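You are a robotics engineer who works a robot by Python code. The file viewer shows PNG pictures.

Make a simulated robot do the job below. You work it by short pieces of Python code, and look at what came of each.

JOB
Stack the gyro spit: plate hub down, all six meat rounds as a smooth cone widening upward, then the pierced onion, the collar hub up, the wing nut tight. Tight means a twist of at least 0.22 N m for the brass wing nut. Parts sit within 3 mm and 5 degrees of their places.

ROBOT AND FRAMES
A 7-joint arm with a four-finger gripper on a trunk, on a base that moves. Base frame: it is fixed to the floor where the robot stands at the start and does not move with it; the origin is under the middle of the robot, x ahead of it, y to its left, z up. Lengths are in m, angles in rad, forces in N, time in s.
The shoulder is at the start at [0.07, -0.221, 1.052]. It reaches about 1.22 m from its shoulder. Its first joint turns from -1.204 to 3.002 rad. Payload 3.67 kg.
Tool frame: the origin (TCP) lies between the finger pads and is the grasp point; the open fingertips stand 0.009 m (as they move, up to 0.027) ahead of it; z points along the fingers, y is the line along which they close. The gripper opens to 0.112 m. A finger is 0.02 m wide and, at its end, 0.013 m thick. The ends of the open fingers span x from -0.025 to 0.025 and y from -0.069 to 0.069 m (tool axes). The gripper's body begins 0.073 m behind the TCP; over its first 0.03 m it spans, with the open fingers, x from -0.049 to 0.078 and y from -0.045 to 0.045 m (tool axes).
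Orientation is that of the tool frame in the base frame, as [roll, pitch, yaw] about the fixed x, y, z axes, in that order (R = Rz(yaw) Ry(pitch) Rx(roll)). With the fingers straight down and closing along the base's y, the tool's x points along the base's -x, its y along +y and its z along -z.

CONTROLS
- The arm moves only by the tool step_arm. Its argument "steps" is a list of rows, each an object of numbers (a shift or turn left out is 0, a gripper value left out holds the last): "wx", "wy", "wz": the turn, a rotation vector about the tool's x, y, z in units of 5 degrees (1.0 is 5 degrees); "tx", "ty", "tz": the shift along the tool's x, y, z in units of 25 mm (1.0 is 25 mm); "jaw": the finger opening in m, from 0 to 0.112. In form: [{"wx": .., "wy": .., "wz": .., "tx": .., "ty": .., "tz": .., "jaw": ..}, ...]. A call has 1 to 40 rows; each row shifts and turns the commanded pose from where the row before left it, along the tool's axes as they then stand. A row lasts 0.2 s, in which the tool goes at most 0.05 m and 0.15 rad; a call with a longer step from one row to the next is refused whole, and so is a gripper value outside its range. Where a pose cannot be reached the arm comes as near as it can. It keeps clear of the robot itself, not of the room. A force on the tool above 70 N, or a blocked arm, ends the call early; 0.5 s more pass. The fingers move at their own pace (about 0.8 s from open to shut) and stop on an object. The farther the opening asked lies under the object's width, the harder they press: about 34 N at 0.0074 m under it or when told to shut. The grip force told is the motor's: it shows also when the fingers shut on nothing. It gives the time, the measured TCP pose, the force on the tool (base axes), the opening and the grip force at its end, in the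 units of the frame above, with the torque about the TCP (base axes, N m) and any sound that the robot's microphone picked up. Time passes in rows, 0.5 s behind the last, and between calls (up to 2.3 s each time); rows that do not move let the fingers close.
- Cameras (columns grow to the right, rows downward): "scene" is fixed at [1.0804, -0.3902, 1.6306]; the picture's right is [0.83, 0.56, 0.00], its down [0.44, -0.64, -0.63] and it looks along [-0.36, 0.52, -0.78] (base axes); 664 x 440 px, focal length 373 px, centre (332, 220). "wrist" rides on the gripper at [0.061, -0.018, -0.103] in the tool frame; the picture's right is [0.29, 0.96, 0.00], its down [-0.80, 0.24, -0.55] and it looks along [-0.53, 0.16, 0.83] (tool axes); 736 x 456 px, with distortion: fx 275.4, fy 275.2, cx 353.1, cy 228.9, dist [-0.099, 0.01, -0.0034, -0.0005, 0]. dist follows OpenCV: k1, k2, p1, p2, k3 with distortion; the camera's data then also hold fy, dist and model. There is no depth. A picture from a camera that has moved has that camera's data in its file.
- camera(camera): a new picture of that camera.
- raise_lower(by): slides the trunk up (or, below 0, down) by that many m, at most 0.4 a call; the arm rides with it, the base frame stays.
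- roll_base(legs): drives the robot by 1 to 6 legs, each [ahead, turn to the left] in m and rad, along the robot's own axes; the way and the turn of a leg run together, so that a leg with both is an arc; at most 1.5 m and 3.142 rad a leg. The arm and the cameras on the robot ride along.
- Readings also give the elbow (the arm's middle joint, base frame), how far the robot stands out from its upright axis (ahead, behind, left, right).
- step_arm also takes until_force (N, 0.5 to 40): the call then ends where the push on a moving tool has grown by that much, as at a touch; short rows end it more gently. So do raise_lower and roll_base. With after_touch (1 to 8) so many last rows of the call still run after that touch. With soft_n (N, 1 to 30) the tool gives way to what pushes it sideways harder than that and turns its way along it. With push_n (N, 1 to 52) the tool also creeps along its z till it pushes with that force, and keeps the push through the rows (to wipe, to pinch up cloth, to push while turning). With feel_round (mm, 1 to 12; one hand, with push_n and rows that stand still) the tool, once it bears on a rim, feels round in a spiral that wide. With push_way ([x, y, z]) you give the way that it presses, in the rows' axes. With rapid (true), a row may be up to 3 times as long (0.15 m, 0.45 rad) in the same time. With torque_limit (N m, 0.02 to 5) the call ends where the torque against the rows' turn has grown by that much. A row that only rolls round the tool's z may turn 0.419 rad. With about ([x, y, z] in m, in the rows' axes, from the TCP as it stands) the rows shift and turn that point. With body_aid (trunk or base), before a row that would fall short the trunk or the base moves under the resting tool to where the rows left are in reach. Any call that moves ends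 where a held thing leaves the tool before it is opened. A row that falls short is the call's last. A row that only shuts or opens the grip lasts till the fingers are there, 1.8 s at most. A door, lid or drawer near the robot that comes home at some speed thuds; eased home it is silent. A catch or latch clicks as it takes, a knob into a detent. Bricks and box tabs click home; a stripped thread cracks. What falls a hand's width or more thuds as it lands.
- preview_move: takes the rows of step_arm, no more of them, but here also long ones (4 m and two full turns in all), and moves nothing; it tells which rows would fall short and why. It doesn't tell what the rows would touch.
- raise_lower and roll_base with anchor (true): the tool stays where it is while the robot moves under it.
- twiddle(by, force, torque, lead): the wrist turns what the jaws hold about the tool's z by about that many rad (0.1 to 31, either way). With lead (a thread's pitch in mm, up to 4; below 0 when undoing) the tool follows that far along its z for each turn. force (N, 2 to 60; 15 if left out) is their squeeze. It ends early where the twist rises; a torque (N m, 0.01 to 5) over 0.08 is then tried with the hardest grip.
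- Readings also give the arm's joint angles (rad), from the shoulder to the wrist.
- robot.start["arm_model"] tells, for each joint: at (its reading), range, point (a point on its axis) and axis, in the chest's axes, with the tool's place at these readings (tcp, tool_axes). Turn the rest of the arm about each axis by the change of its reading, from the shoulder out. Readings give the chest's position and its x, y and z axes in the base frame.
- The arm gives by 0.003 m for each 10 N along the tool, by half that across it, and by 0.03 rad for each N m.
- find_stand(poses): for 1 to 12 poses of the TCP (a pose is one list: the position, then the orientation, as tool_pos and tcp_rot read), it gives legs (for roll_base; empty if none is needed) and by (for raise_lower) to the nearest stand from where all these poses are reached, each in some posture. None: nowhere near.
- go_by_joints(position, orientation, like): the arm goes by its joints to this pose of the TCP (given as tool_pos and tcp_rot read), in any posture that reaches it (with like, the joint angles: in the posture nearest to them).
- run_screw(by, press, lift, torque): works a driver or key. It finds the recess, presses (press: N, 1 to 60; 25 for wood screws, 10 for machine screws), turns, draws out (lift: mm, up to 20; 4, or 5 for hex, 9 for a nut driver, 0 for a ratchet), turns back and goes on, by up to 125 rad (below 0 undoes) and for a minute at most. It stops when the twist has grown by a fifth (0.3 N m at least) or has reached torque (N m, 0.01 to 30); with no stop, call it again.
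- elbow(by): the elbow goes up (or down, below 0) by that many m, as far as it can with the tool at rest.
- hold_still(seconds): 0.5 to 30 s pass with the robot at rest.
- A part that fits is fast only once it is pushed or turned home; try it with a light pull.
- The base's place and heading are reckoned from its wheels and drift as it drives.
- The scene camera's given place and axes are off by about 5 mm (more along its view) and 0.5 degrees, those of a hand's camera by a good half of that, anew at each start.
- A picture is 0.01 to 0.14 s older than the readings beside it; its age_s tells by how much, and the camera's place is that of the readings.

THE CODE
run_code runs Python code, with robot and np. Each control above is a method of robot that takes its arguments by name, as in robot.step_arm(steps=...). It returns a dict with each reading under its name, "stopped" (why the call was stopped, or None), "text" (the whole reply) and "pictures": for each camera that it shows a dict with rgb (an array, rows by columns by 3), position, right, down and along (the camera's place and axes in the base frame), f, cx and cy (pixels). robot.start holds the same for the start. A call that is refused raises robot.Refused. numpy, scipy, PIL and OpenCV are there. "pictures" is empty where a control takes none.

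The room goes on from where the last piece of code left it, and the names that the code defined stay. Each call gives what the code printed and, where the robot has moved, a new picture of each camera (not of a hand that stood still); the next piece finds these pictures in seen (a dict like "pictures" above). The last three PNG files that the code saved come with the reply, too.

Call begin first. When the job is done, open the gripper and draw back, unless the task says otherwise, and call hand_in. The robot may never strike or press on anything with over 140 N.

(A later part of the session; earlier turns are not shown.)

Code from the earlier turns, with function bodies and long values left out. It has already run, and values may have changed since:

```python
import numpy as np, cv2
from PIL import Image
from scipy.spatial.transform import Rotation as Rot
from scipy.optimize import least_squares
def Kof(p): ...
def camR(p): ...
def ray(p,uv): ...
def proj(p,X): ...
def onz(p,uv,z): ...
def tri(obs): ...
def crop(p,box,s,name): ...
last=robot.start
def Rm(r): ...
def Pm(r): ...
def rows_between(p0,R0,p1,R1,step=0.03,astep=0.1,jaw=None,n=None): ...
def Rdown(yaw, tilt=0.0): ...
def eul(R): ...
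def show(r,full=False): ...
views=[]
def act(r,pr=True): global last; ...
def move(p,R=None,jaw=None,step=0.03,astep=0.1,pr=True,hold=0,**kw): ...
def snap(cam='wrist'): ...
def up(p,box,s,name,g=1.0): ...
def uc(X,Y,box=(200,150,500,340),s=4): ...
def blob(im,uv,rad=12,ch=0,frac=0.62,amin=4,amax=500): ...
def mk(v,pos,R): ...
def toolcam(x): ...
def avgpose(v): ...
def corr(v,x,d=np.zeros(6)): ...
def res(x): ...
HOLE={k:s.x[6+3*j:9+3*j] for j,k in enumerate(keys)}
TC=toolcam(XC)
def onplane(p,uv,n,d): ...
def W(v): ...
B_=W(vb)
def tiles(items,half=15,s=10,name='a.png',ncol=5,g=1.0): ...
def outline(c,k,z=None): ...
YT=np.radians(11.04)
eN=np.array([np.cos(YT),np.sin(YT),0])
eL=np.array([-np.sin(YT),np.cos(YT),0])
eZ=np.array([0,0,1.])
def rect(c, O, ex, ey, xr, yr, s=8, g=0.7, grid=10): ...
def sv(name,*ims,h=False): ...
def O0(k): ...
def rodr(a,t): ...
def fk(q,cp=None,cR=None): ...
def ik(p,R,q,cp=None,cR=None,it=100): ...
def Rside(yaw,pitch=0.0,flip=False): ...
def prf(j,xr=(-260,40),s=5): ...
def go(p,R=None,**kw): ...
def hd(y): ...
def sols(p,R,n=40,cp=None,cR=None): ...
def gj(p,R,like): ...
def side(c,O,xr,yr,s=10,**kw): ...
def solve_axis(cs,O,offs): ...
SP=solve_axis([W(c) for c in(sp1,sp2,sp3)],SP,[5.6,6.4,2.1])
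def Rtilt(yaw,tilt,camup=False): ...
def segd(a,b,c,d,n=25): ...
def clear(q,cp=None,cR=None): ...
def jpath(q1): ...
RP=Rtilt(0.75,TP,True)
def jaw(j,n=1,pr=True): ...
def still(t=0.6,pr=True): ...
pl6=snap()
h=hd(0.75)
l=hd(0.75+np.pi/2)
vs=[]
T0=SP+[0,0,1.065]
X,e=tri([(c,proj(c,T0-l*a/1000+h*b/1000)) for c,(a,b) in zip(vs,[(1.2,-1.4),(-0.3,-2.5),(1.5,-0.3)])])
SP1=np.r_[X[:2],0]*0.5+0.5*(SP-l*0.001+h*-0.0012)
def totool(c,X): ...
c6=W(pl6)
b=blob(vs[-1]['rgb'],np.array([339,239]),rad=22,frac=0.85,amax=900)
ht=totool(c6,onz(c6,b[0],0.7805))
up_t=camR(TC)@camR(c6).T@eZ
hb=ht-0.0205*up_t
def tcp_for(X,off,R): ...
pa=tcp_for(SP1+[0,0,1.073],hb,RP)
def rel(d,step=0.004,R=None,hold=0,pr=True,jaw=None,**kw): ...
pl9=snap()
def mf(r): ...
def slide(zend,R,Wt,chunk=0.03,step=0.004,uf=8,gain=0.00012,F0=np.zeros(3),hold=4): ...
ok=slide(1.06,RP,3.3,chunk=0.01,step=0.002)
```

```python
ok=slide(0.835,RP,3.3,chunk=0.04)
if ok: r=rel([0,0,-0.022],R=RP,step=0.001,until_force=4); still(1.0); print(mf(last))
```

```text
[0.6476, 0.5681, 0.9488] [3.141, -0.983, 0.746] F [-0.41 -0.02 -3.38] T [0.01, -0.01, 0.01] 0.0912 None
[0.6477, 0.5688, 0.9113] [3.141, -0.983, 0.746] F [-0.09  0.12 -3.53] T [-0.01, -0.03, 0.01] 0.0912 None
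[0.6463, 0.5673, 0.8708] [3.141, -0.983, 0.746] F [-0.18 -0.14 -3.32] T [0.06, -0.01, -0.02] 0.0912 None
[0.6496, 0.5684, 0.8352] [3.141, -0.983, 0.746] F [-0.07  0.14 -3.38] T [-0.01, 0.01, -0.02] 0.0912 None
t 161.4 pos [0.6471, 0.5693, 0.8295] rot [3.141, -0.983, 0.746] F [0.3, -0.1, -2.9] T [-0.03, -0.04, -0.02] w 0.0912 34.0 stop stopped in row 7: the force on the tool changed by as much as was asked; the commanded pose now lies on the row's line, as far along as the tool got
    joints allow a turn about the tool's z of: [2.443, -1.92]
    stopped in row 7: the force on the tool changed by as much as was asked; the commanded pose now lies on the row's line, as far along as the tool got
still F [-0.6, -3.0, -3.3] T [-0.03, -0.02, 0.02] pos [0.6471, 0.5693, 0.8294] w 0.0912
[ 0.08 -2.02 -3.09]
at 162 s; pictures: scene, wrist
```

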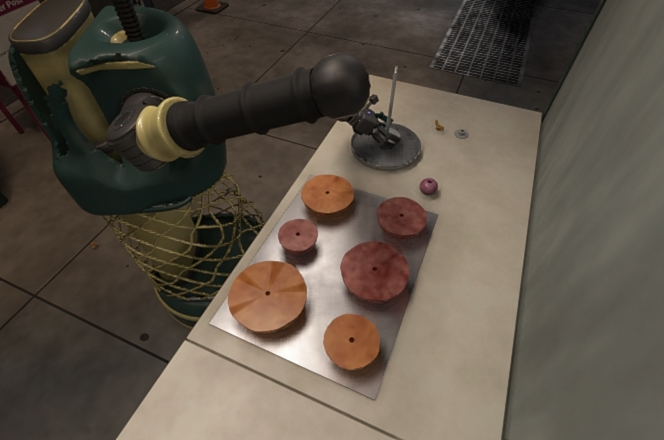

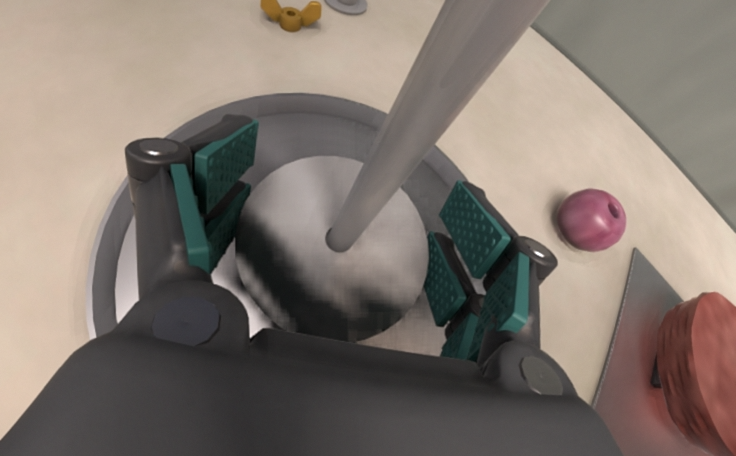

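```python
r=rel([0,-0.0005,0],R=RP,hold=3)
r=rel([0,0,-0.014],R=RP,step=0.001,until_force=6); still(1.0); print(mf(last))
```

```text
t 163.3 pos [0.6486, 0.5689, 0.8298] rot [3.139, -0.983, 0.746] F [-0.4, -1.5, -3.0] T [0.05, 0.04, -0.01] w 0.0912 33.7 stop None
    mean force: [-0.25, -1.2, -3.46]
    joints allow a turn about the tool's z of: [2.443, -1.92]
t 166.1 pos [0.6488, 0.5686, 0.8221] rot [3.141, -0.983, 0.746] F [-0.3, -1.4, -2.7] T [0.06, -0.01, -0.01] w 0.0912 33.6 stop stopped in row 12: the force on the tool changed by as much as was asked; the commanded pose now lies on the row's line, as far along as the tool got
    joints allow a turn about the tool's z of: [2.443, -1.92]
    stopped in row 12: the force on the tool changed by as much as was asked; the commanded pose now lies on the row's line, as far along as the tool got
still F [-1.0, -1.5, -4.0] T [-0.02, -0.05, 0.01] pos [0.6488, 0.5686, 0.8221] w 0.0912
[-0.83 -1.06 -3.35]
at 167 s; pictures: scene, wrist
```

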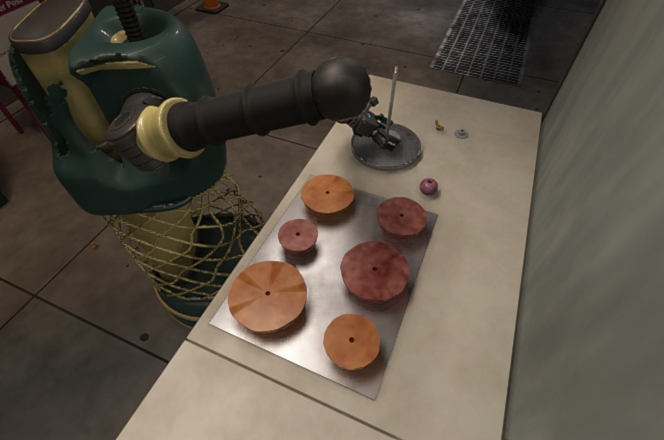

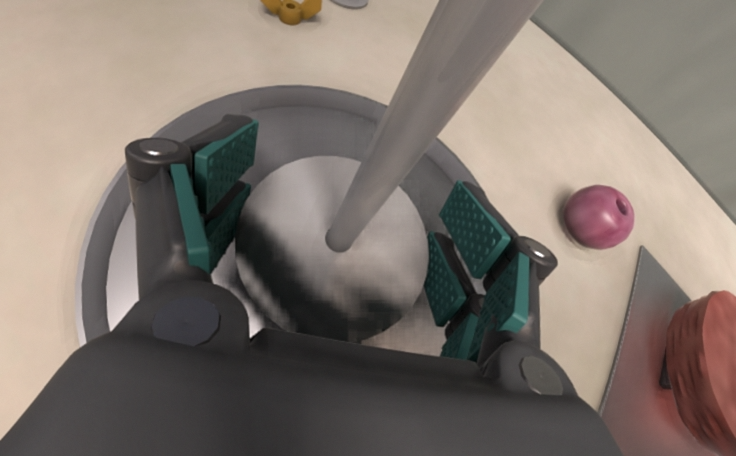

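```python
SPT=Pm(last)+RP@ht; print('rod by plate',SPT)
r=rel([0,0,-0.0006],R=RP,hold=2)
r=jaw(0.112,2)
r=rel([0,0,0.03],R=RP,step=0.01)
r=rel(-0.09*h+[0,0,0.03],R=RP,step=0.02,hold=2); w=snap(); print(r['joint angles'],r['elbow'])
sv('a.png',side(W(w),SP1,(-60,60),(760,850),s=8))
```

```text
rod by plate [0.6457 0.5662 0.8077]
t 167.8 pos [0.6485, 0.5688, 0.8221] rot [3.141, -0.983, 0.746] F [0.0, -1.9, -0.8] T [0.0, 0.0, 0.0] w 0.0912 33.5 stop None
    mean force: [0.04, -2.74, -1.21]
    joints allow a turn about the tool's z of: [2.443, -1.92]
t 169.4 pos [0.6472, 0.5682, 0.8219] rot [3.141, -0.983, 0.746] F [0.2, -0.3, 0.1] T [0.0, -0.02, -0.03] w 0.1114 0.1 stop None
    mean force: [-0.29, -0.21, -0.13]
    joints allow a turn about the tool's z of: [2.443, -1.92]
t 170.5 pos [0.6482, 0.5677, 0.8504] rot [3.14, -0.984, 0.745] F [-0.1, 0.2, -0.3] T [0.0, -0.04, 0.02] w 0.1114 0.1 stop None
    joints allow a turn about the tool's z of: [2.443, -2.094]
t 172.0 pos [0.5818, 0.5067, 0.8801] rot [-3.14, -0.984, 0.747] F [0.4, -0.2, -0.2] T [-0.04, 0.01, -0.03] w 0.1114 0.0 stop None
    mean force: [-0.61, -0.43, -0.09]
    joints allow a turn about the tool's z of: [2.618, -2.094]
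[2.112, 0.33, 0.941, 2.321, 0.681, 1.321, 2.189] [0.7201, 0.1052, 1.2894]
at 172 s; pictures: scene, wrist, a.png
```

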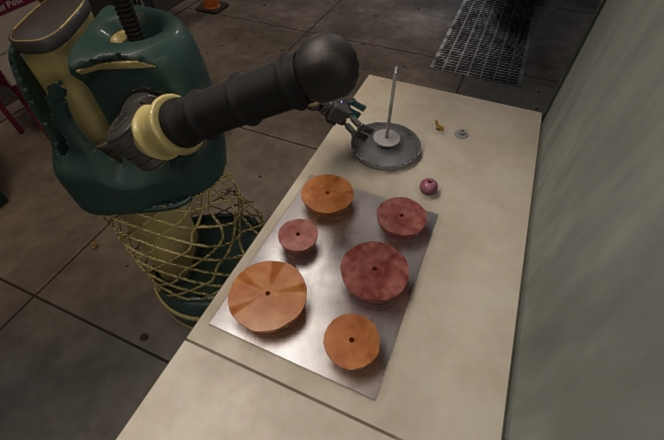

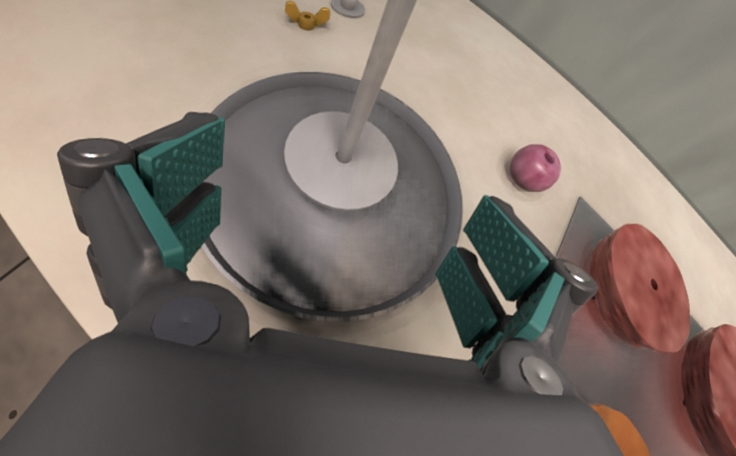

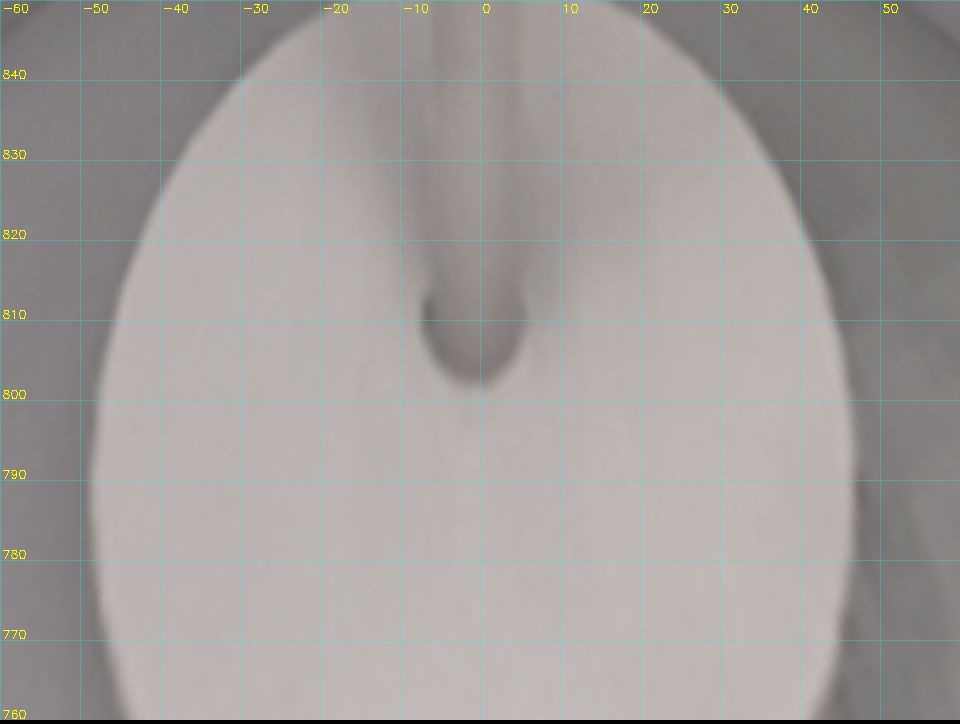

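```python
r=go(Pm(last)+[0,0,0.14]-0.02*h,RP)
r=act(robot.roll_base(legs=[[-0.2,0],[0,-0.62]])); print(r['text'])
sols(np.array([0.56,0.04,0.80]),Rside(YT,0.14),n=25)
```

```text
t 173.4 pos [0.568, 0.4924, 1.0175] rot [-3.137, -0.972, 0.743] F [0.3, 0.0, 0.0] T [-0.01, -0.01, -0.03] w 0.1114 0.1 stop None
    joints allow a turn about the tool's z of: [1.745, -5.76]
   err mm [ 0.8 -0.7 -2.6] deg [-0.1   0.33 -0.18]
t 176.7 pos [0.5653, 0.0184, 1.0191] rot [-3.136, -0.975, 0.126] F [0.1, -0.4, 0.1] T [0.0, 0.03, 0.01] w 0.1114 0.0 stop None
time_s: 176.7
tool_pos: [0.5653, 0.0184, 1.0191]
tcp_rot: [-3.136, -0.975, 0.126]
force: [0.1, -0.4, 0.1]
torque: [0.0, 0.03, 0.01]
width: 0.1114
grasp_force: 0.0
joint angles: [2.337, 0.414, 1.079, 2.342, 0.984, 1.255, 2.016]
elbow: [0.3911, -0.4299, 1.3769]
trunk travel left (down, up): [-0.496, 0.344]
robot x, y, heading: [-0.064, -0.05, 0.047]
stands out: [0.657, 0.28, 0.3, 0.491]
chest position: [-0.0611, -0.0486, 1.0469]
chest axes: [[0.9988, 0.0487, -0.0003], [-0.0487, 0.9988, 0.0], [0.0003, 0.0, 1.0]]
[ 2.09 -0.16  0.55  2.31 -2.83 -1.72  1.25] elbow [ 0.47 -0.14  1.27] margin 0.03
[ 1.25  0.5   1.33  2.31  2.82 -1.71  0.11] elbow [ 0.48 -0.46  0.89] margin 0.04
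[ 0.95  0.52  1.62  2.31  2.7  -1.61 -0.15] elbow [ 0.41 -0.48  0.78] margin 0.16
[ 0.78  0.5   1.79  2.31  2.64 -1.53 -0.3 ] elbow [ 0.37 -0.47  0.72] margin 0.2
[ 0.27  0.26  2.27  2.31  2.53 -1.23 -0.79] elbow [ 0.18 -0.37  0.56] margin 0.2
[ 2.21 -0.37  0.45  2.31  0.43  1.62 -1.65] elbow [ 0.41 -0.04  1.31] margin 0.03
[ 2.21 -0.37  0.45  2.31  0.43  1.62 -1.65] elbow [ 0.41 -0.04  1.31] margin 0.03
[ 2.03 -0.06  0.6   2.31  0.25  1.75 -2.02] elbow [ 0.49 -0.19  1.25] margin 0.2
[ 1.69  0.3   0.91  2.31 -0.05  1.8  -2.55] elbow [ 0.53 -0.37  1.09] margin 0.2
[ 1.31  0.48  1.27  2.31 -0.29  1.73 -2.97] elbow [ 0.49 -0.45  0.92] margin 0.03
[ 1.31  0.48  1.27  2.31 -0.29  1.73 -2.97] elbow [ 0.49 -0.45  0.92] margin 0.03
[ 0.93  0.52  1.64  2.31 -0.45  1.6   2.97] elbow [ 0.41 -0.48  0.77] margin 0.03
at 177 s; pictures: scene, wrist
```

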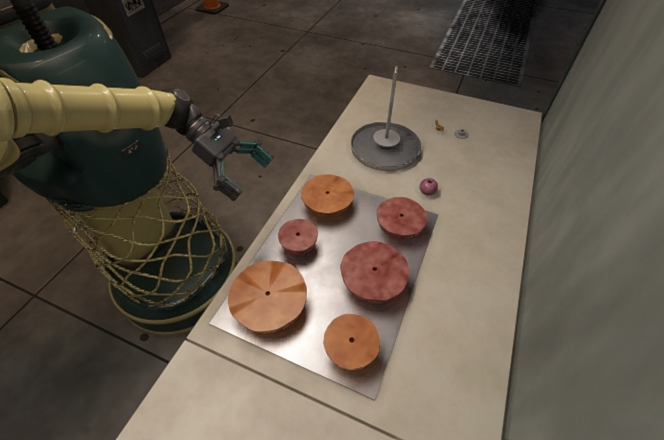

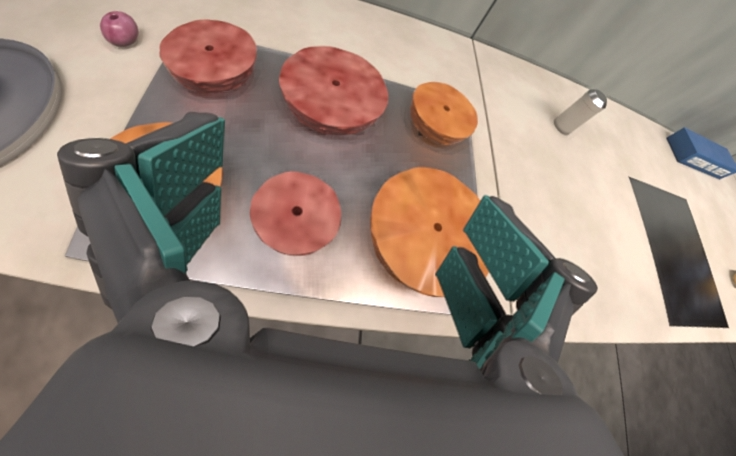

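```python
HOLE0={k:v.copy() for k,v in HOLE.items()}; SP0=np.array([0.6431,0.566,0]); YT0=YT
REG=np.zeros(3); PIV=np.array([0.75,0.15])
def reg(X,g=None):
    g=REG if g is None else g
    X=np.array(X,float);c,s=np.cos(g[2]),np.sin(g[2]);Y=X.copy();Y[:2]=PIV+np.array([[c,-s],[s,c]])@(X[:2]-PIV)+g[:2];return Y
left=list('ABCDEF')
def relocate(cs,ks=None):
    global REG,HOLE,SP,YT,eN,eL
    ob=[]
    for c in cs:
        for k in (ks or left):
            if (reg(HOLE0[k])-c['position'])@c['along']<0.05: continue
            uv=proj(c,reg(HOLE0[k])); 
            if not(0<uv[0]<736 and 0<uv[1]<456): continue
            b=blob(c['rgb'],uv,rad=16,frac=0.72)
            if b is None: continue
            u,v=b[0].astype(int); px=c['rgb'][max(0,v-12):v+13,max(0,u-12):u+13].reshape(-1,3).astype(int)
            if np.mean(px[:,0]>px[:,1]*1.2)<0.9: continue
            ob.append((c,k,b[0]))
    s=least_squares(lambda g:np.r_[np.concatenate([proj(c,reg(HOLE0[k],g))-uv for c,k,uv in ob]),(g[2]-REG[2])/0.02],REG,loss='soft_l1',x_scale=0.001)
    REG=s.x; print('REG',REG,[k for _,k,_ in ob],s.fun.round(1))
    HOLE={k:reg(HOLE0[k]) for k in HOLE0};SP=reg(SP0);YT=YT0+REG[2];eN=hd(YT);eL=hd(YT+np.pi/2);print('SP',SP)
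w=W(snap())
print('phone',onz(w,np.array([(629,178),(686,198),(727,327),(670,325)]),0.76),'shaker',onz(w,(563,127),0.76),'box',onz(w,(675,160),0.76))
R=Rside(YT,0.5);p=np.array([0.60,0.04,0.98]);q=ik(p,R,[2.03,-0.06,0.6,2.31,0.25,1.5,-2.02]);jpath(q)
r=gj(p,R,q);print(r['joint angles']); w2=W(snap())
relocate([w,w2])
```

```text
phone [[ 1.0893 -0.6643  0.76  ]
 [ 1.1602 -0.9566  0.76  ]
 [ 0.7857 -1.0237  0.76  ]
 [ 0.727  -0.7443  0.76  ]] shaker [ 1.1339 -0.434   0.76  ] box [ 1.312  -0.9574  0.76  ]
{'upper': np.float64(0.895), 'fore': np.float64(0.55), 'hand': np.float64(0.447), 'zmin': np.float64(0.9)}
like [ 2.53  0.14  0.75  2.3   0.75  0.99 -2.33]
t 183.5 pos [0.6002, 0.0405, 0.9808] rot [-2.07, 0.001, -1.376] F [0.3, 0.3, -0.5] T [0.0, -0.01, -0.01] w 0.1114 0.1 stop None
[2.567, 0.101, 0.709, 2.307, 0.733, 0.949, -2.269]
REG [-0.0012  0.0056  0.0049] ['B', 'C', 'D', 'E', 'F', 'A', 'B', 'C', 'D'] [-0.2 -1.  -0.3 -0.7  0.  -0.5 -0.4  0.  -0.1 -0.1  0.8 -0.2  0.3 -0.2  0.8  0.1  0.8 -0.1  0.2]
SP [0.6399 0.5711 0.    ]
at 184 s; pictures: scene, wrist
```

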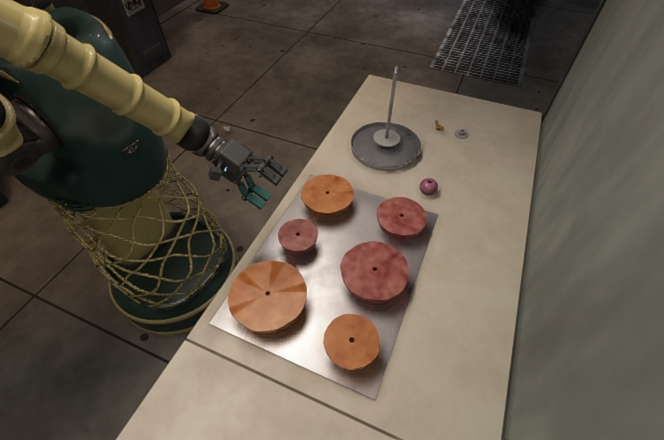

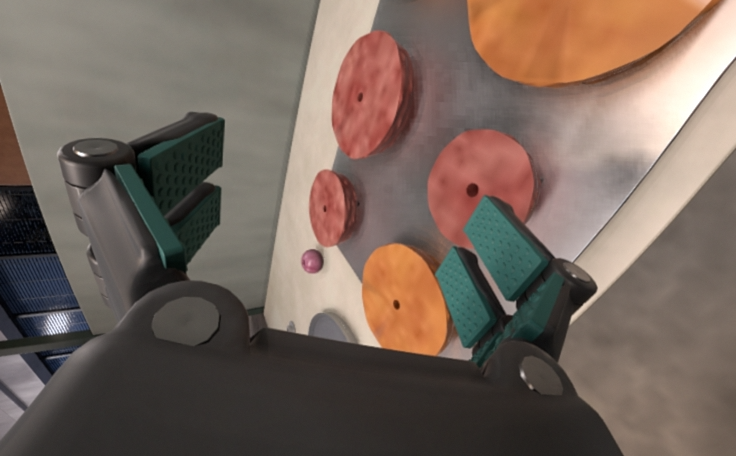

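```python
RC=Rside(YT,np.radians(5))
def O0(k): return np.r_[HOLE[k][:2],0]
r=go(O0('C')-0.11*eN+[0,0,0.87],RC,jaw=0.044)
r=go(O0('C')-0.10*eN+[0,0,0.815],RC,hold=3);print(r['joint angles'],r['elbow']); w=snap(); c=W(w)
crop(w,(240,110,480,300),6,'a.png')
```

```text
t 185.1 pos [0.5417, 0.0425, 0.868] rot [-1.657, 0.0, -1.379] F [0.2, -0.1, -0.2] T [-0.03, 0.02, -0.02] w 0.0437 0.1 stop None
    joints allow a turn about the tool's z of: [6.283, -0.349]
   err mm [-1.6 -0.2 -2. ] deg [ 0.01 -0.06 -0.33]
t 186.2 pos [0.5544, 0.0451, 0.816] rot [-1.659, -0.002, -1.37] F [0.3, 0.6, -0.2] T [0.03, 0.01, 0.0] w 0.0437 0.0 stop None
    mean force: [0.12, -0.37, -0.54]
    joints allow a turn about the tool's z of: [6.283, -0.349]
   err mm [1.3 0.4 1. ] deg [-0.12  0.03  0.18]
[2.121, -0.204, 0.536, 2.325, 0.325, 1.763, -1.852] [0.4602, -0.1178, 1.2831]
at 186 s; pictures: scene, wrist, a.png
```

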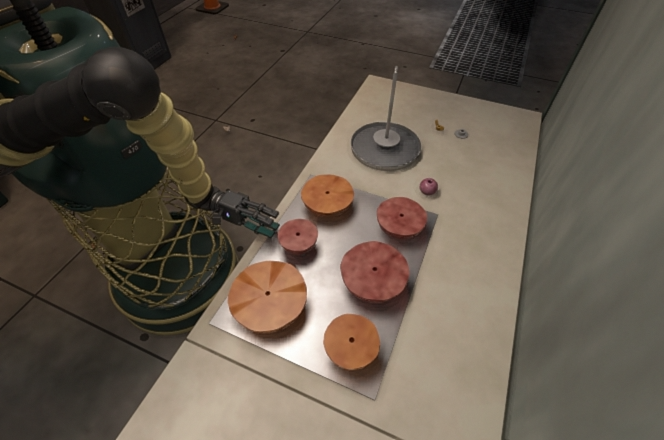

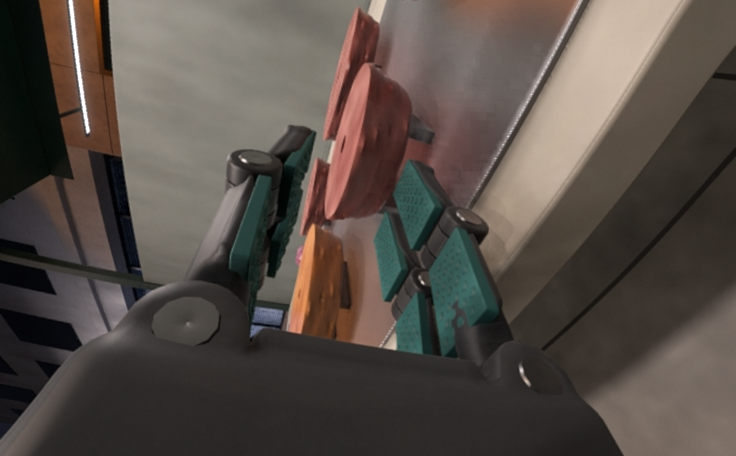

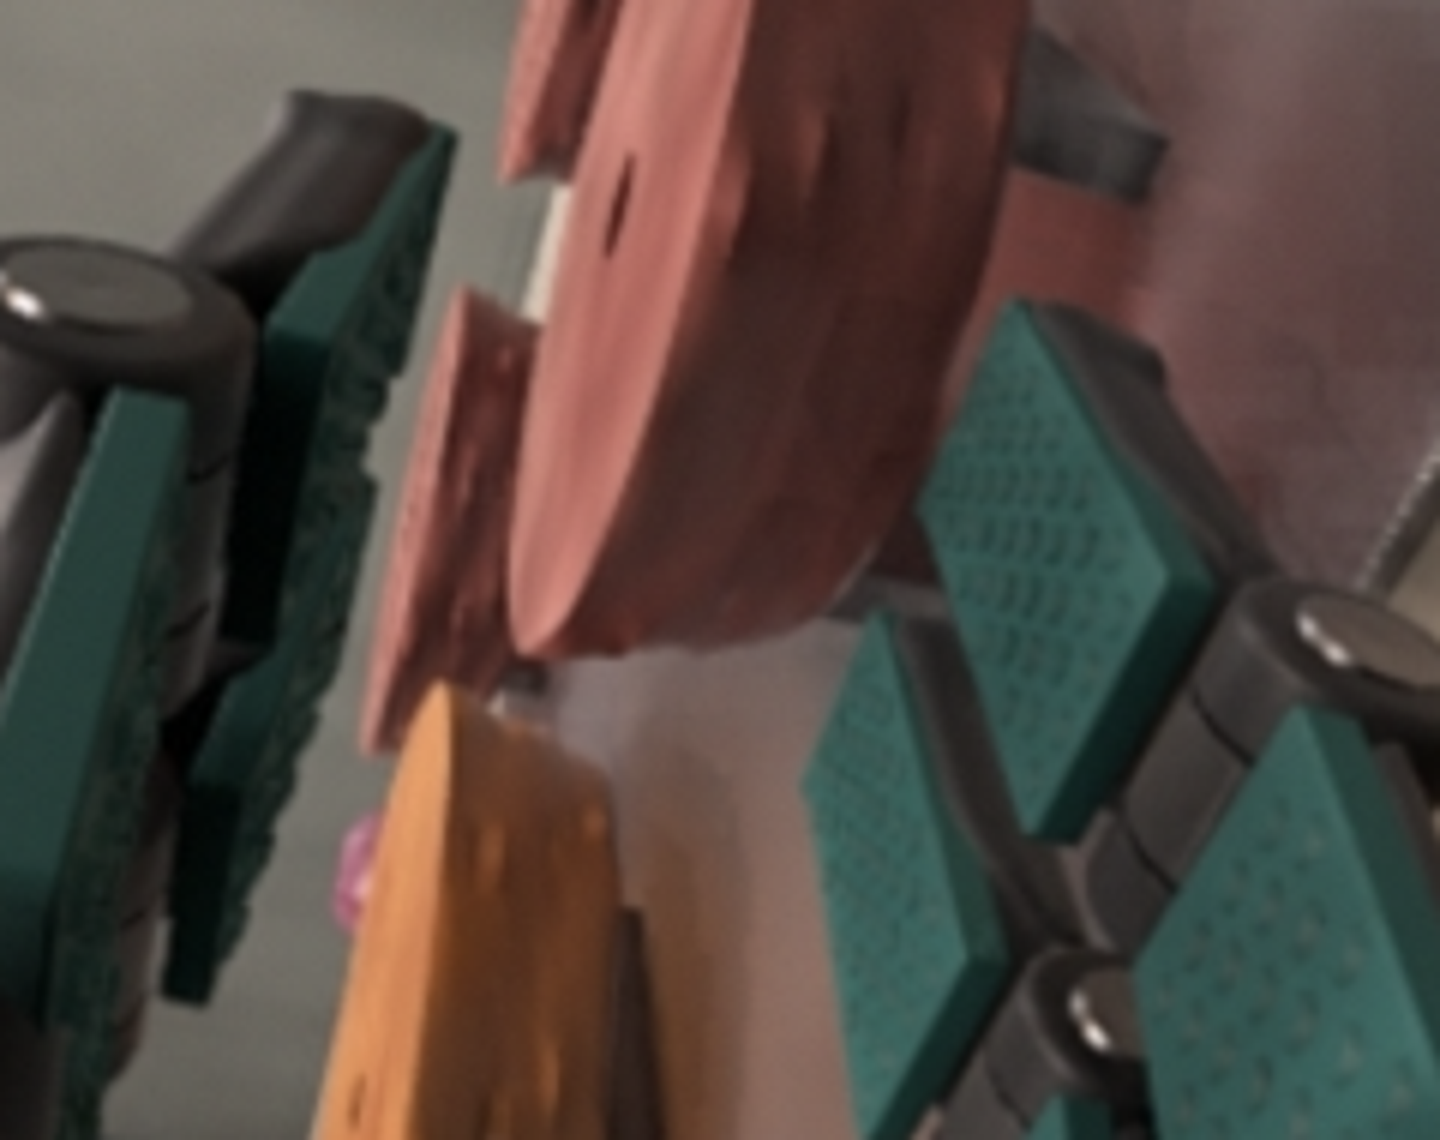

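```python
print(onplane(TC,np.array([(409,159.8),(392.8,195.3),(387,211.7),(373.7,240.7)]),[0,1,0],0.02185),onplane(TC,(315.3,131.7),[1,0,0],0.0245))
def old(c): return mk(c,reg(c['position']),Rot.from_euler('z',REG[2]).as_matrix()@camR(c))
for a,b in[((434.2,133.2),(817,315)),((430,143.3),(786,310))]:
    X,e=tri([(c,a),(old(B_),uc(*b))]);print((X-O0('C'))@np.array([eN,eL,eZ]).T,e)
r=move(O0('C')-0.088*eN+[0,0,0.810],RC,step=0.005)
r=rel([0,0,-0.018],R=RC,step=0.001,until_force=2.5); still(1.0); print(mf(last))
```

```text
[[ 0.0252  0.0218  0.0236]
 [ 0.0051  0.0218  0.0254]
 [-0.0037  0.0218  0.0235]
 [-0.0241  0.0218  0.025 ]] [ 0.0245 -0.0223  0.0259]
[-0.0282 -0.0314  0.763 ] [array([ 0.1, -0. ]), array([0. , 0.1])]
[-0.0273 -0.0245  0.7625] [array([-0.1,  0. ]), array([-0., -0.])]
t 187.1 pos [0.5647, 0.046, 0.8102] rot [-1.657, -0.002, -1.37] F [1.1, 0.2, -0.4] T [0.0, -0.01, 0.03] w 0.0437 0.0 stop None
    joints allow a turn about the tool's z of: [6.283, -0.349]
   err mm [-0.1 -1.   0.2] deg [-0.1  -0.08  0.18]
t 189.5 pos [0.5643, 0.0461, 0.8027] rot [-1.659, -0.002, -1.37] F [0.5, 0.4, 1.5] T [0.03, 0.01, -0.01] w 0.0432 0.1 stop stopped in row 9: the force on the tool changed by as much as was asked; the commanded pose now lies on the row's line, as far along as the tool got
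    joints allow a turn about the tool's z of: [6.283, -0.349]
    stopped in row 9: the force on the tool changed by as much as was asked; the commanded pose now lies on the row's line, as far along as the tool got
still F [-0.2, -1.2, 2.1] T [0.01, 0.0, -0.03] pos [0.5643, 0.0461, 0.8027] w 0.0432
[0.04 0.51 1.54]
at 190 s; pictures: scene, wrist
```

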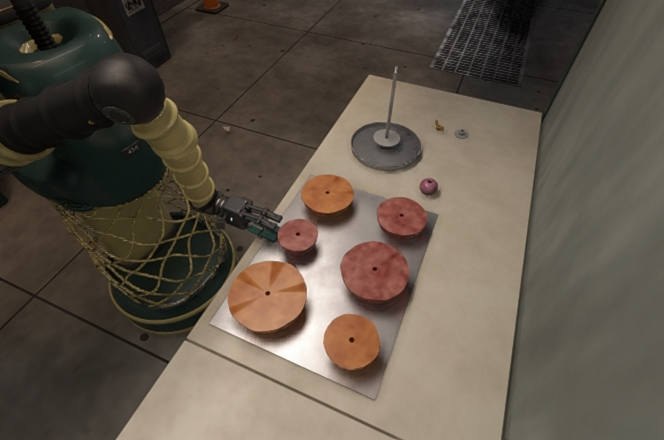

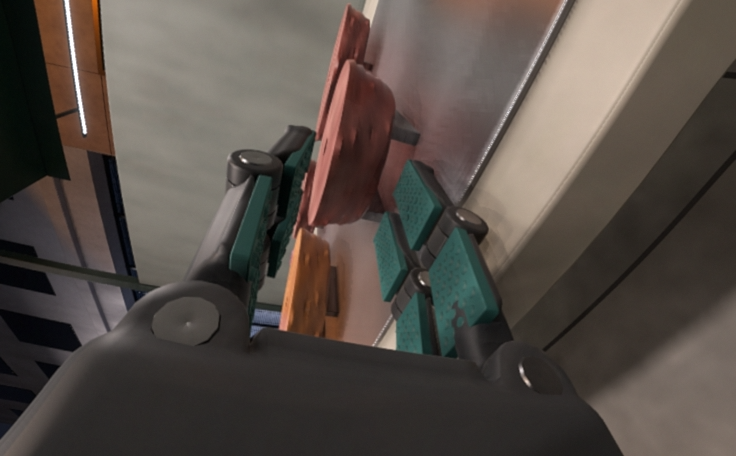

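```python
def circ(C,r,z,n=60): 
    a=np.linspace(0,2*np.pi,n,endpoint=False); return np.c_[C[0]+r*np.cos(a),C[1]+r*np.sin(a),np.full(n,z)]
def overlay(c,sets,box,s,name,rot=True,g=0.7):
    x0,y0,x1,y1=box; im=cv2.resize((255*(c['rgb'][y0:y1,x0:x1]/255.)**g).astype(np.uint8),None,fx=s,fy=s,interpolation=cv2.INTER_CUBIC)
    for P,col in sets:
        for q in proj(c,np.atleast_2d(P)): cv2.circle(im,(int((q[0]-x0+.5)*s),int((q[1]-y0+.5)*s)),2,col,-1)
    if rot: im=np.ascontiguousarray(np.rot90(im,-1))
    if name: Image.fromarray(im).save(name)
    return im
w=snap();c=W(w)
overlay(c,[(circ(HOLE['C'],0.0545,0.8097),(0,255,0)),(circ(HOLE['C'],0.0465,0.781),(0,255,255)),(circ(HOLE['C'],0.0465,0.779),(255,255,0))],(280,50,450,280),6,'a.png')
print(totool(c,O0('C')-0.0465*eN+[0,0,0.781]))
```

```text
[-0.0007  0.0178  0.0437]
at 190 s; pictures: a.png
```

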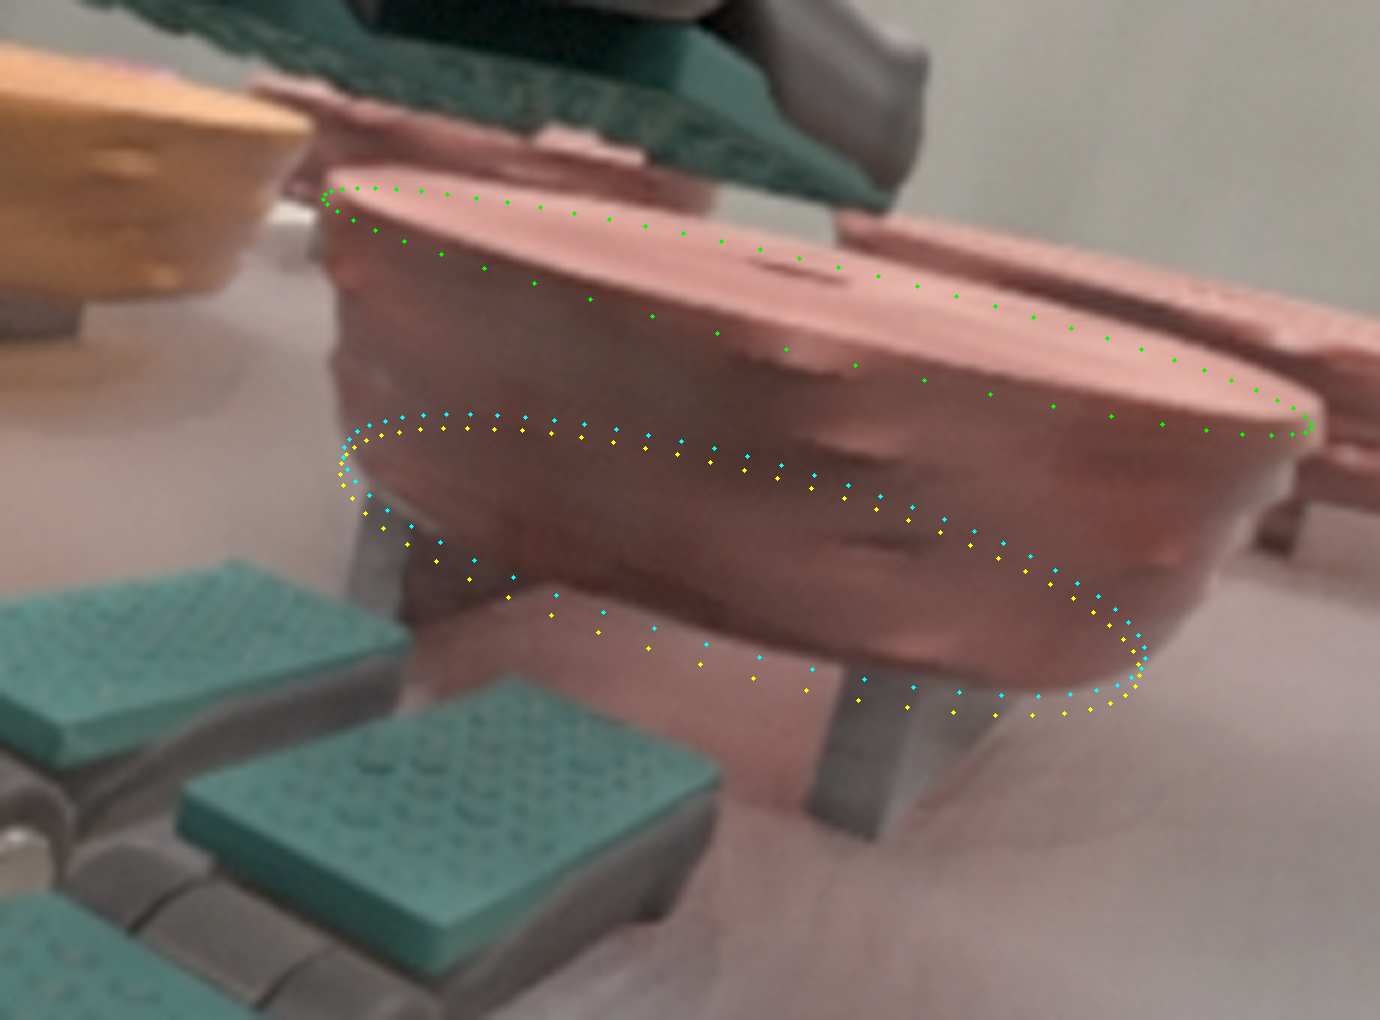

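```python
r=rel([0,0,0.001],R=RC)
r=rel(0.02*eN,R=RC,step=0.003,until_force=2.5,hold=2); w=snap(); c=W(w)
a=overlay(c,[(circ(HOLE['C'],0.0545,0.811),(0,255,0)),(circ(HOLE['C'],0.0465,0.782),(0,255,255))],(280,40,460,300),4,None)
if not r['stopped']: r=rel(0.0145*eN,R=RC,step=0.002,until_force=2.5,hold=3)
w=snap(); c=W(w)
b=overlay(c,[(circ(HOLE['C'],0.0545,0.811),(0,255,0)),(circ(HOLE['C'],0.0465,0.782),(0,255,255))],(280,40,460,300),4,None)
sv('a.png',a,b)
```

```text
t 190.9 pos [0.5642, 0.0448, 0.8024] rot [-1.659, -0.002, -1.37] F [-0.1, -0.7, -0.1] T [0.03, 0.01, 0.01] w 0.0436 0.0 stop None
    joints allow a turn about the tool's z of: [6.283, -0.349]
t 192.9 pos [0.5836, 0.0506, 0.8028] rot [-1.659, -0.002, -1.37] F [1.3, 0.4, 0.8] T [0.0, 0.03, 0.0] w 0.0431 0.1 stop None
    mean force: [-0.04, 0.1, 0.69]
    joints allow a turn about the tool's z of: [6.283, -0.349]
t 195.0 pos [0.5945, 0.0521, 0.8035] rot [-1.659, -0.002, -1.372] F [-1.5, 0.1, 0.3] T [0.03, 0.02, 0.0] w 0.0434 0.0 stop stopped in row 8: the force on the tool changed by as much as was asked; the commanded pose now lies on the row's line, as far along as the tool got
    joints allow a turn about the tool's z of: [6.283, -0.349]
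    stopped in row 8: the force on the tool changed by as much as was asked; the commanded pose now lies on the row's line, as far along as the tool got
at 195 s; pictures: scene, wrist, a.png
```

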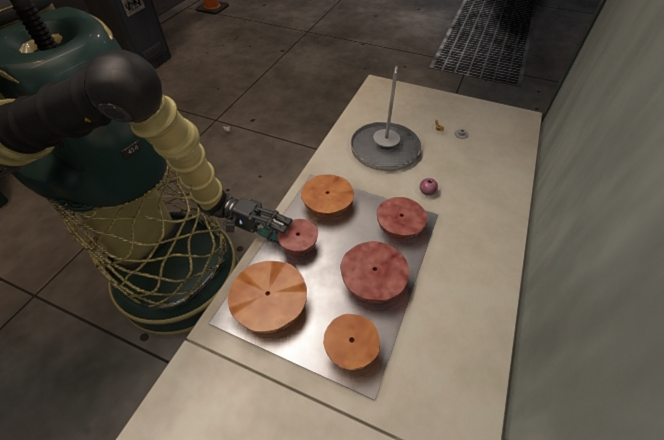

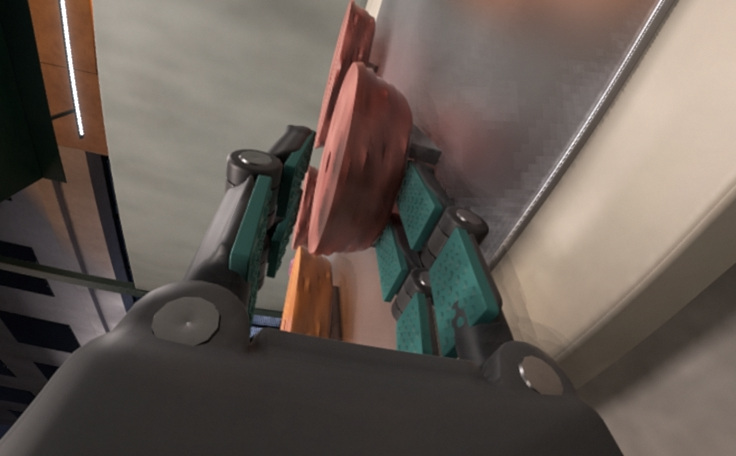

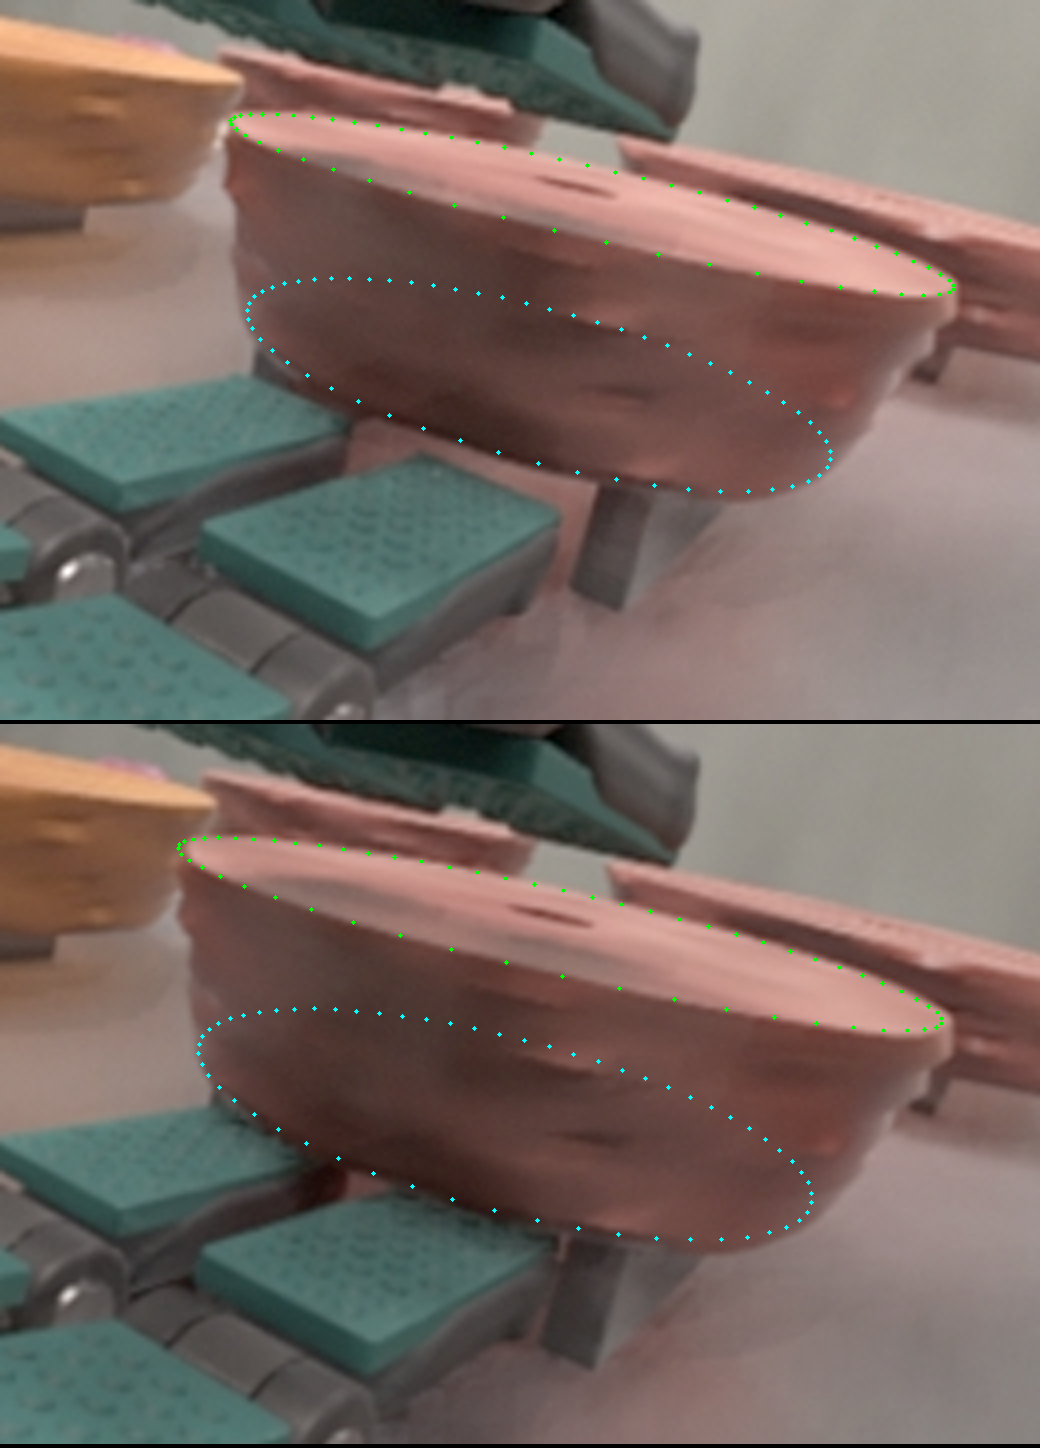

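```python
r=rel(0.0035*eN+[0,0,0.0005],R=RC,step=0.001,until_force=4,hold=3); print((Pm(r)-O0('C'))@np.array([eN,eL,eZ]).T)
w=snap(); c=W(w)
overlay(c,[(circ(HOLE['C'],0.0545,0.811),(0,255,0)),(circ(HOLE['C'],0.0465,0.782),(0,255,255))],(280,40,460,300),5,'a.png');
```

```text
t 196.3 pos [0.5945, 0.0519, 0.8034] rot [-1.659, -0.002, -1.372] F [-0.7, 0.8, 0.7] T [0.0, 0.02, -0.01] w 0.0434 0.4 stop stopped in row 4: the force on the tool changed by as much as was asked; the commanded pose now lies on the row's line, as far along as the tool got
    joints allow a turn about the tool's z of: [6.283, -0.349]
    stopped in row 4: the force on the tool changed by as much as was asked; the commanded pose now lies on the row's line, as far along as the tool got
[-0.0579 -0.001   0.8034]
at 196 s; pictures: scene, wrist, a.png
```

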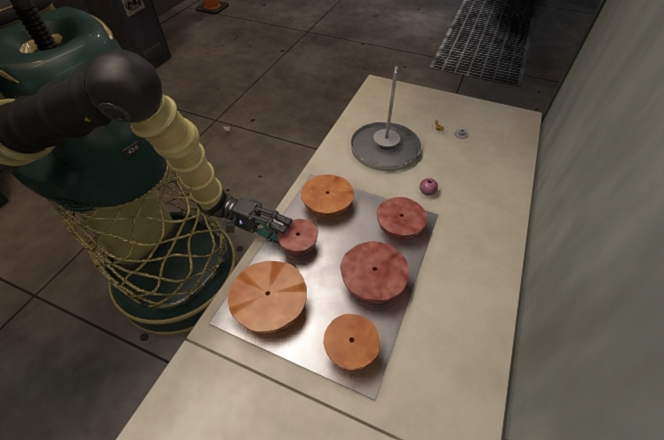

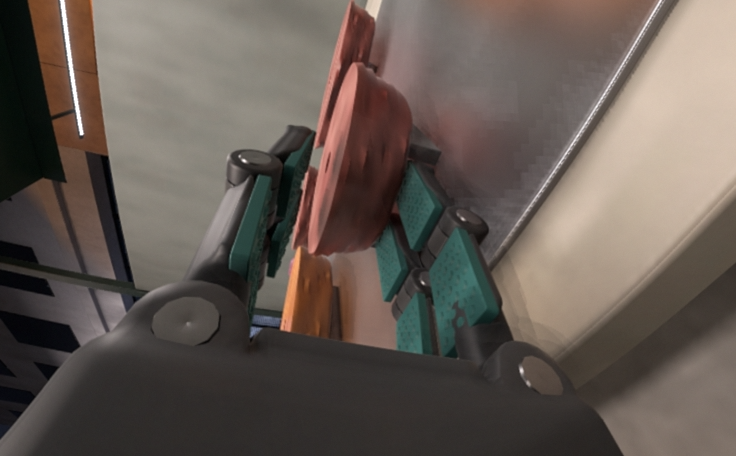

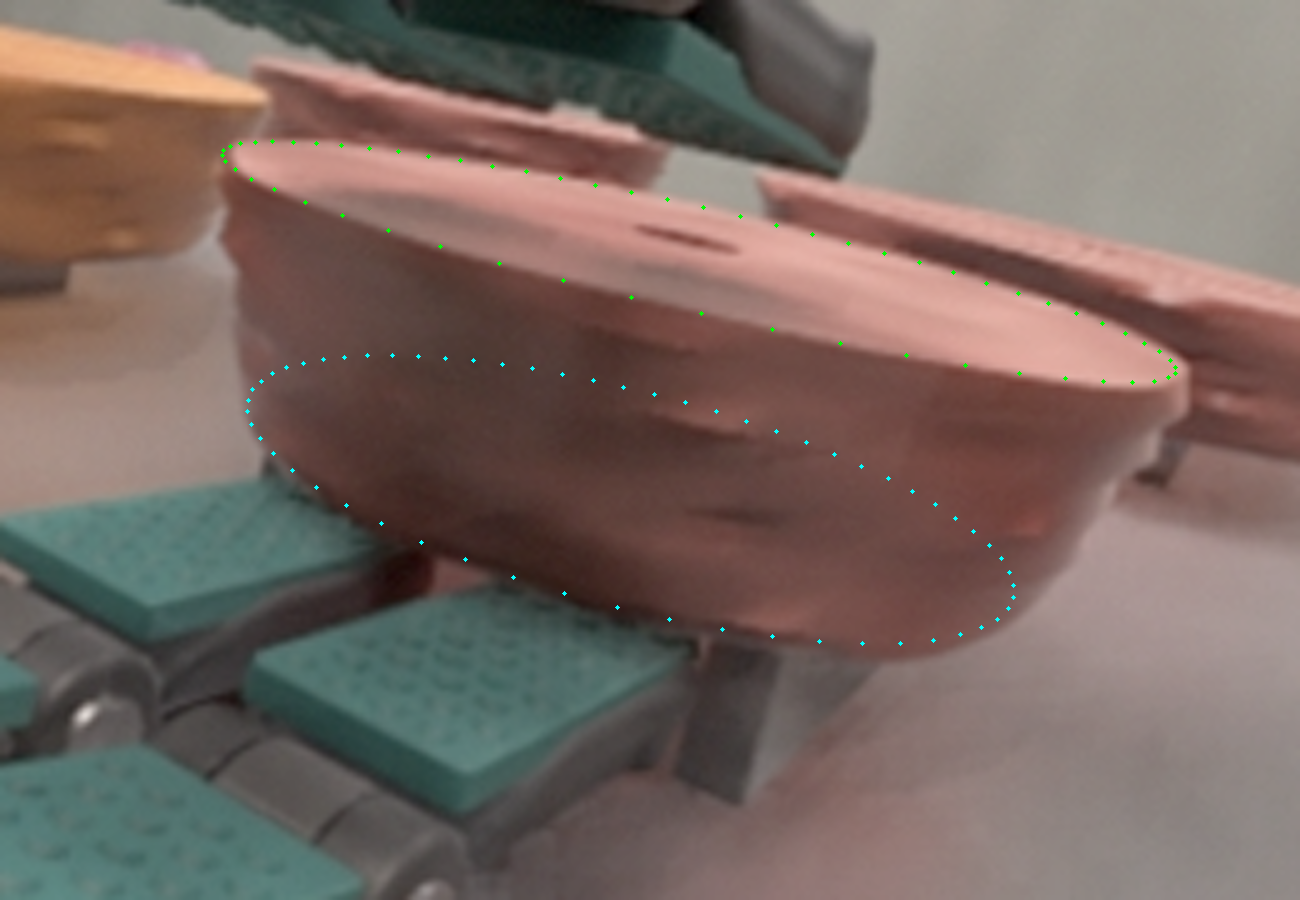

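```python
r=rel(-0.0005*eN,R=RC,pr=False)
r=jaw(0.036); r=jaw(0.018,3)
r=rel([0,0,0.025],R=RC,step=0.003,hold=3); print(mf(r)); w=snap(); c=W(w); wC=w
```

```text
t 197.4 pos [0.5936, 0.0514, 0.8044] rot [-1.659, -0.002, -1.37] F [-1.6, 0.0, 0.0] T [0.02, 0.0, -0.01] w 0.0355 0.5 stop None
    mean force: [-0.55, 0.2, -0.48]
    joints allow a turn about the tool's z of: [6.283, -0.349]
t 198.4 pos [0.5936, 0.0513, 0.8041] rot [-1.659, -0.002, -1.37] F [-0.9, 0.8, -0.1] T [0.02, 0.0, -0.02] w 0.03 33.8 stop None
    mean force: [-0.7, 0.44, -0.28]
    joints allow a turn about the tool's z of: [6.283, -0.349]
t 200.9 pos [0.5949, 0.0531, 0.8284] rot [-1.665, 0.001, -1.371] F [0.1, -0.9, -2.8] T [-0.02, 0.18, 0.0] w 0.03 34.3 stop None
    mean force: [0.07, 0.36, -2.64]
    joints allow a turn about the tool's z of: [6.283, -0.349]
[ 0.07  0.36 -2.64]
at 201 s; pictures: scene, wrist
```

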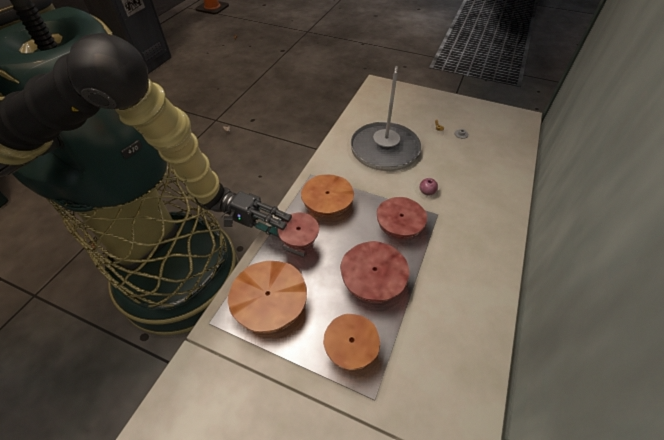

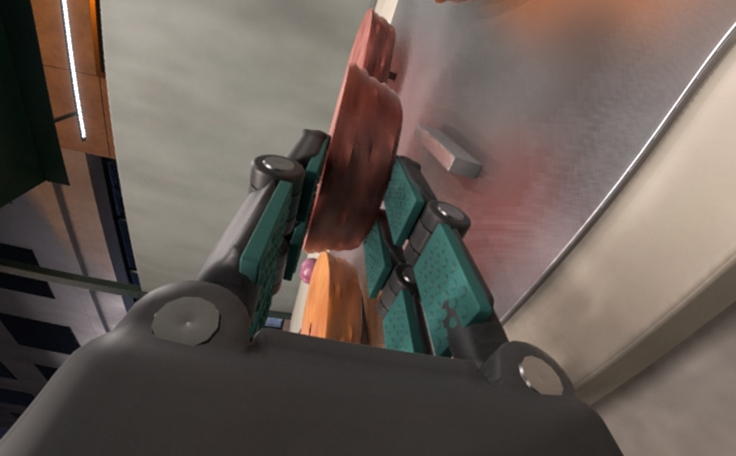

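```python
pre=views[-2]; cpre=W(pre)
print('hole in tool before',totool(cpre,np.r_[HOLE['C'][:2],0.796]))
def tcirc(cx,cz,r,y,n=72,tilt=0):
    a=np.linspace(0,2*np.pi,n,endpoint=False); return np.c_[cx+r*np.cos(a),y+tilt*(cz+r*np.sin(a)-0.015),cz+r*np.sin(a)]
def tv(w): return mk(w,TC['position'],camR(TC))
R=Rside(YT+0.2,0.0)
r=go(Pm(last)+[0,0,0.08],RC,step=0.015)
r=go([0.62,0.15,1.0],R,step=0.02,hold=3); w=snap(); print(r['joint angles'])
overlay(tv(w),[(tcirc(-0.001,0.057,0.0545,-0.015),(0,255,0)),(tcirc(-0.001,0.057,0.0465,0.015),(0,255,255))],(280,40,440,280),6,'a.png');
```

```text
hole in tool before [-0.0008  0.0019  0.059 ]
t 202.5 pos [0.5923, 0.0516, 0.9093] rot [-1.651, -0.002, -1.373] F [0.1, 0.0, -2.0] T [-0.01, 0.14, 0.01] w 0.03 33.3 stop None
    joints allow a turn about the tool's z of: [6.283, -0.349]
   err mm [-2.6 -1.5  0.9] deg [-0.03 -0.42  0.01]
t 204.5 pos [0.6237, 0.1513, 1.001] rot [-1.574, 0.005, -1.179] F [-0.2, -0.2, -2.6] T [-0.05, 0.15, -0.01] w 0.03 34.2 stop None
    mean force: [-0.04, 0.34, -2.41]
    joints allow a turn about the tool's z of: [6.283, -0.349]
   err mm [3.7 1.3 1. ] deg [ 0.19  0.28 -0.33]
[2.445, -0.126, 0.679, 2.199, 0.262, 1.36, -1.97]
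at 205 s; pictures: scene, wrist, a.png
```

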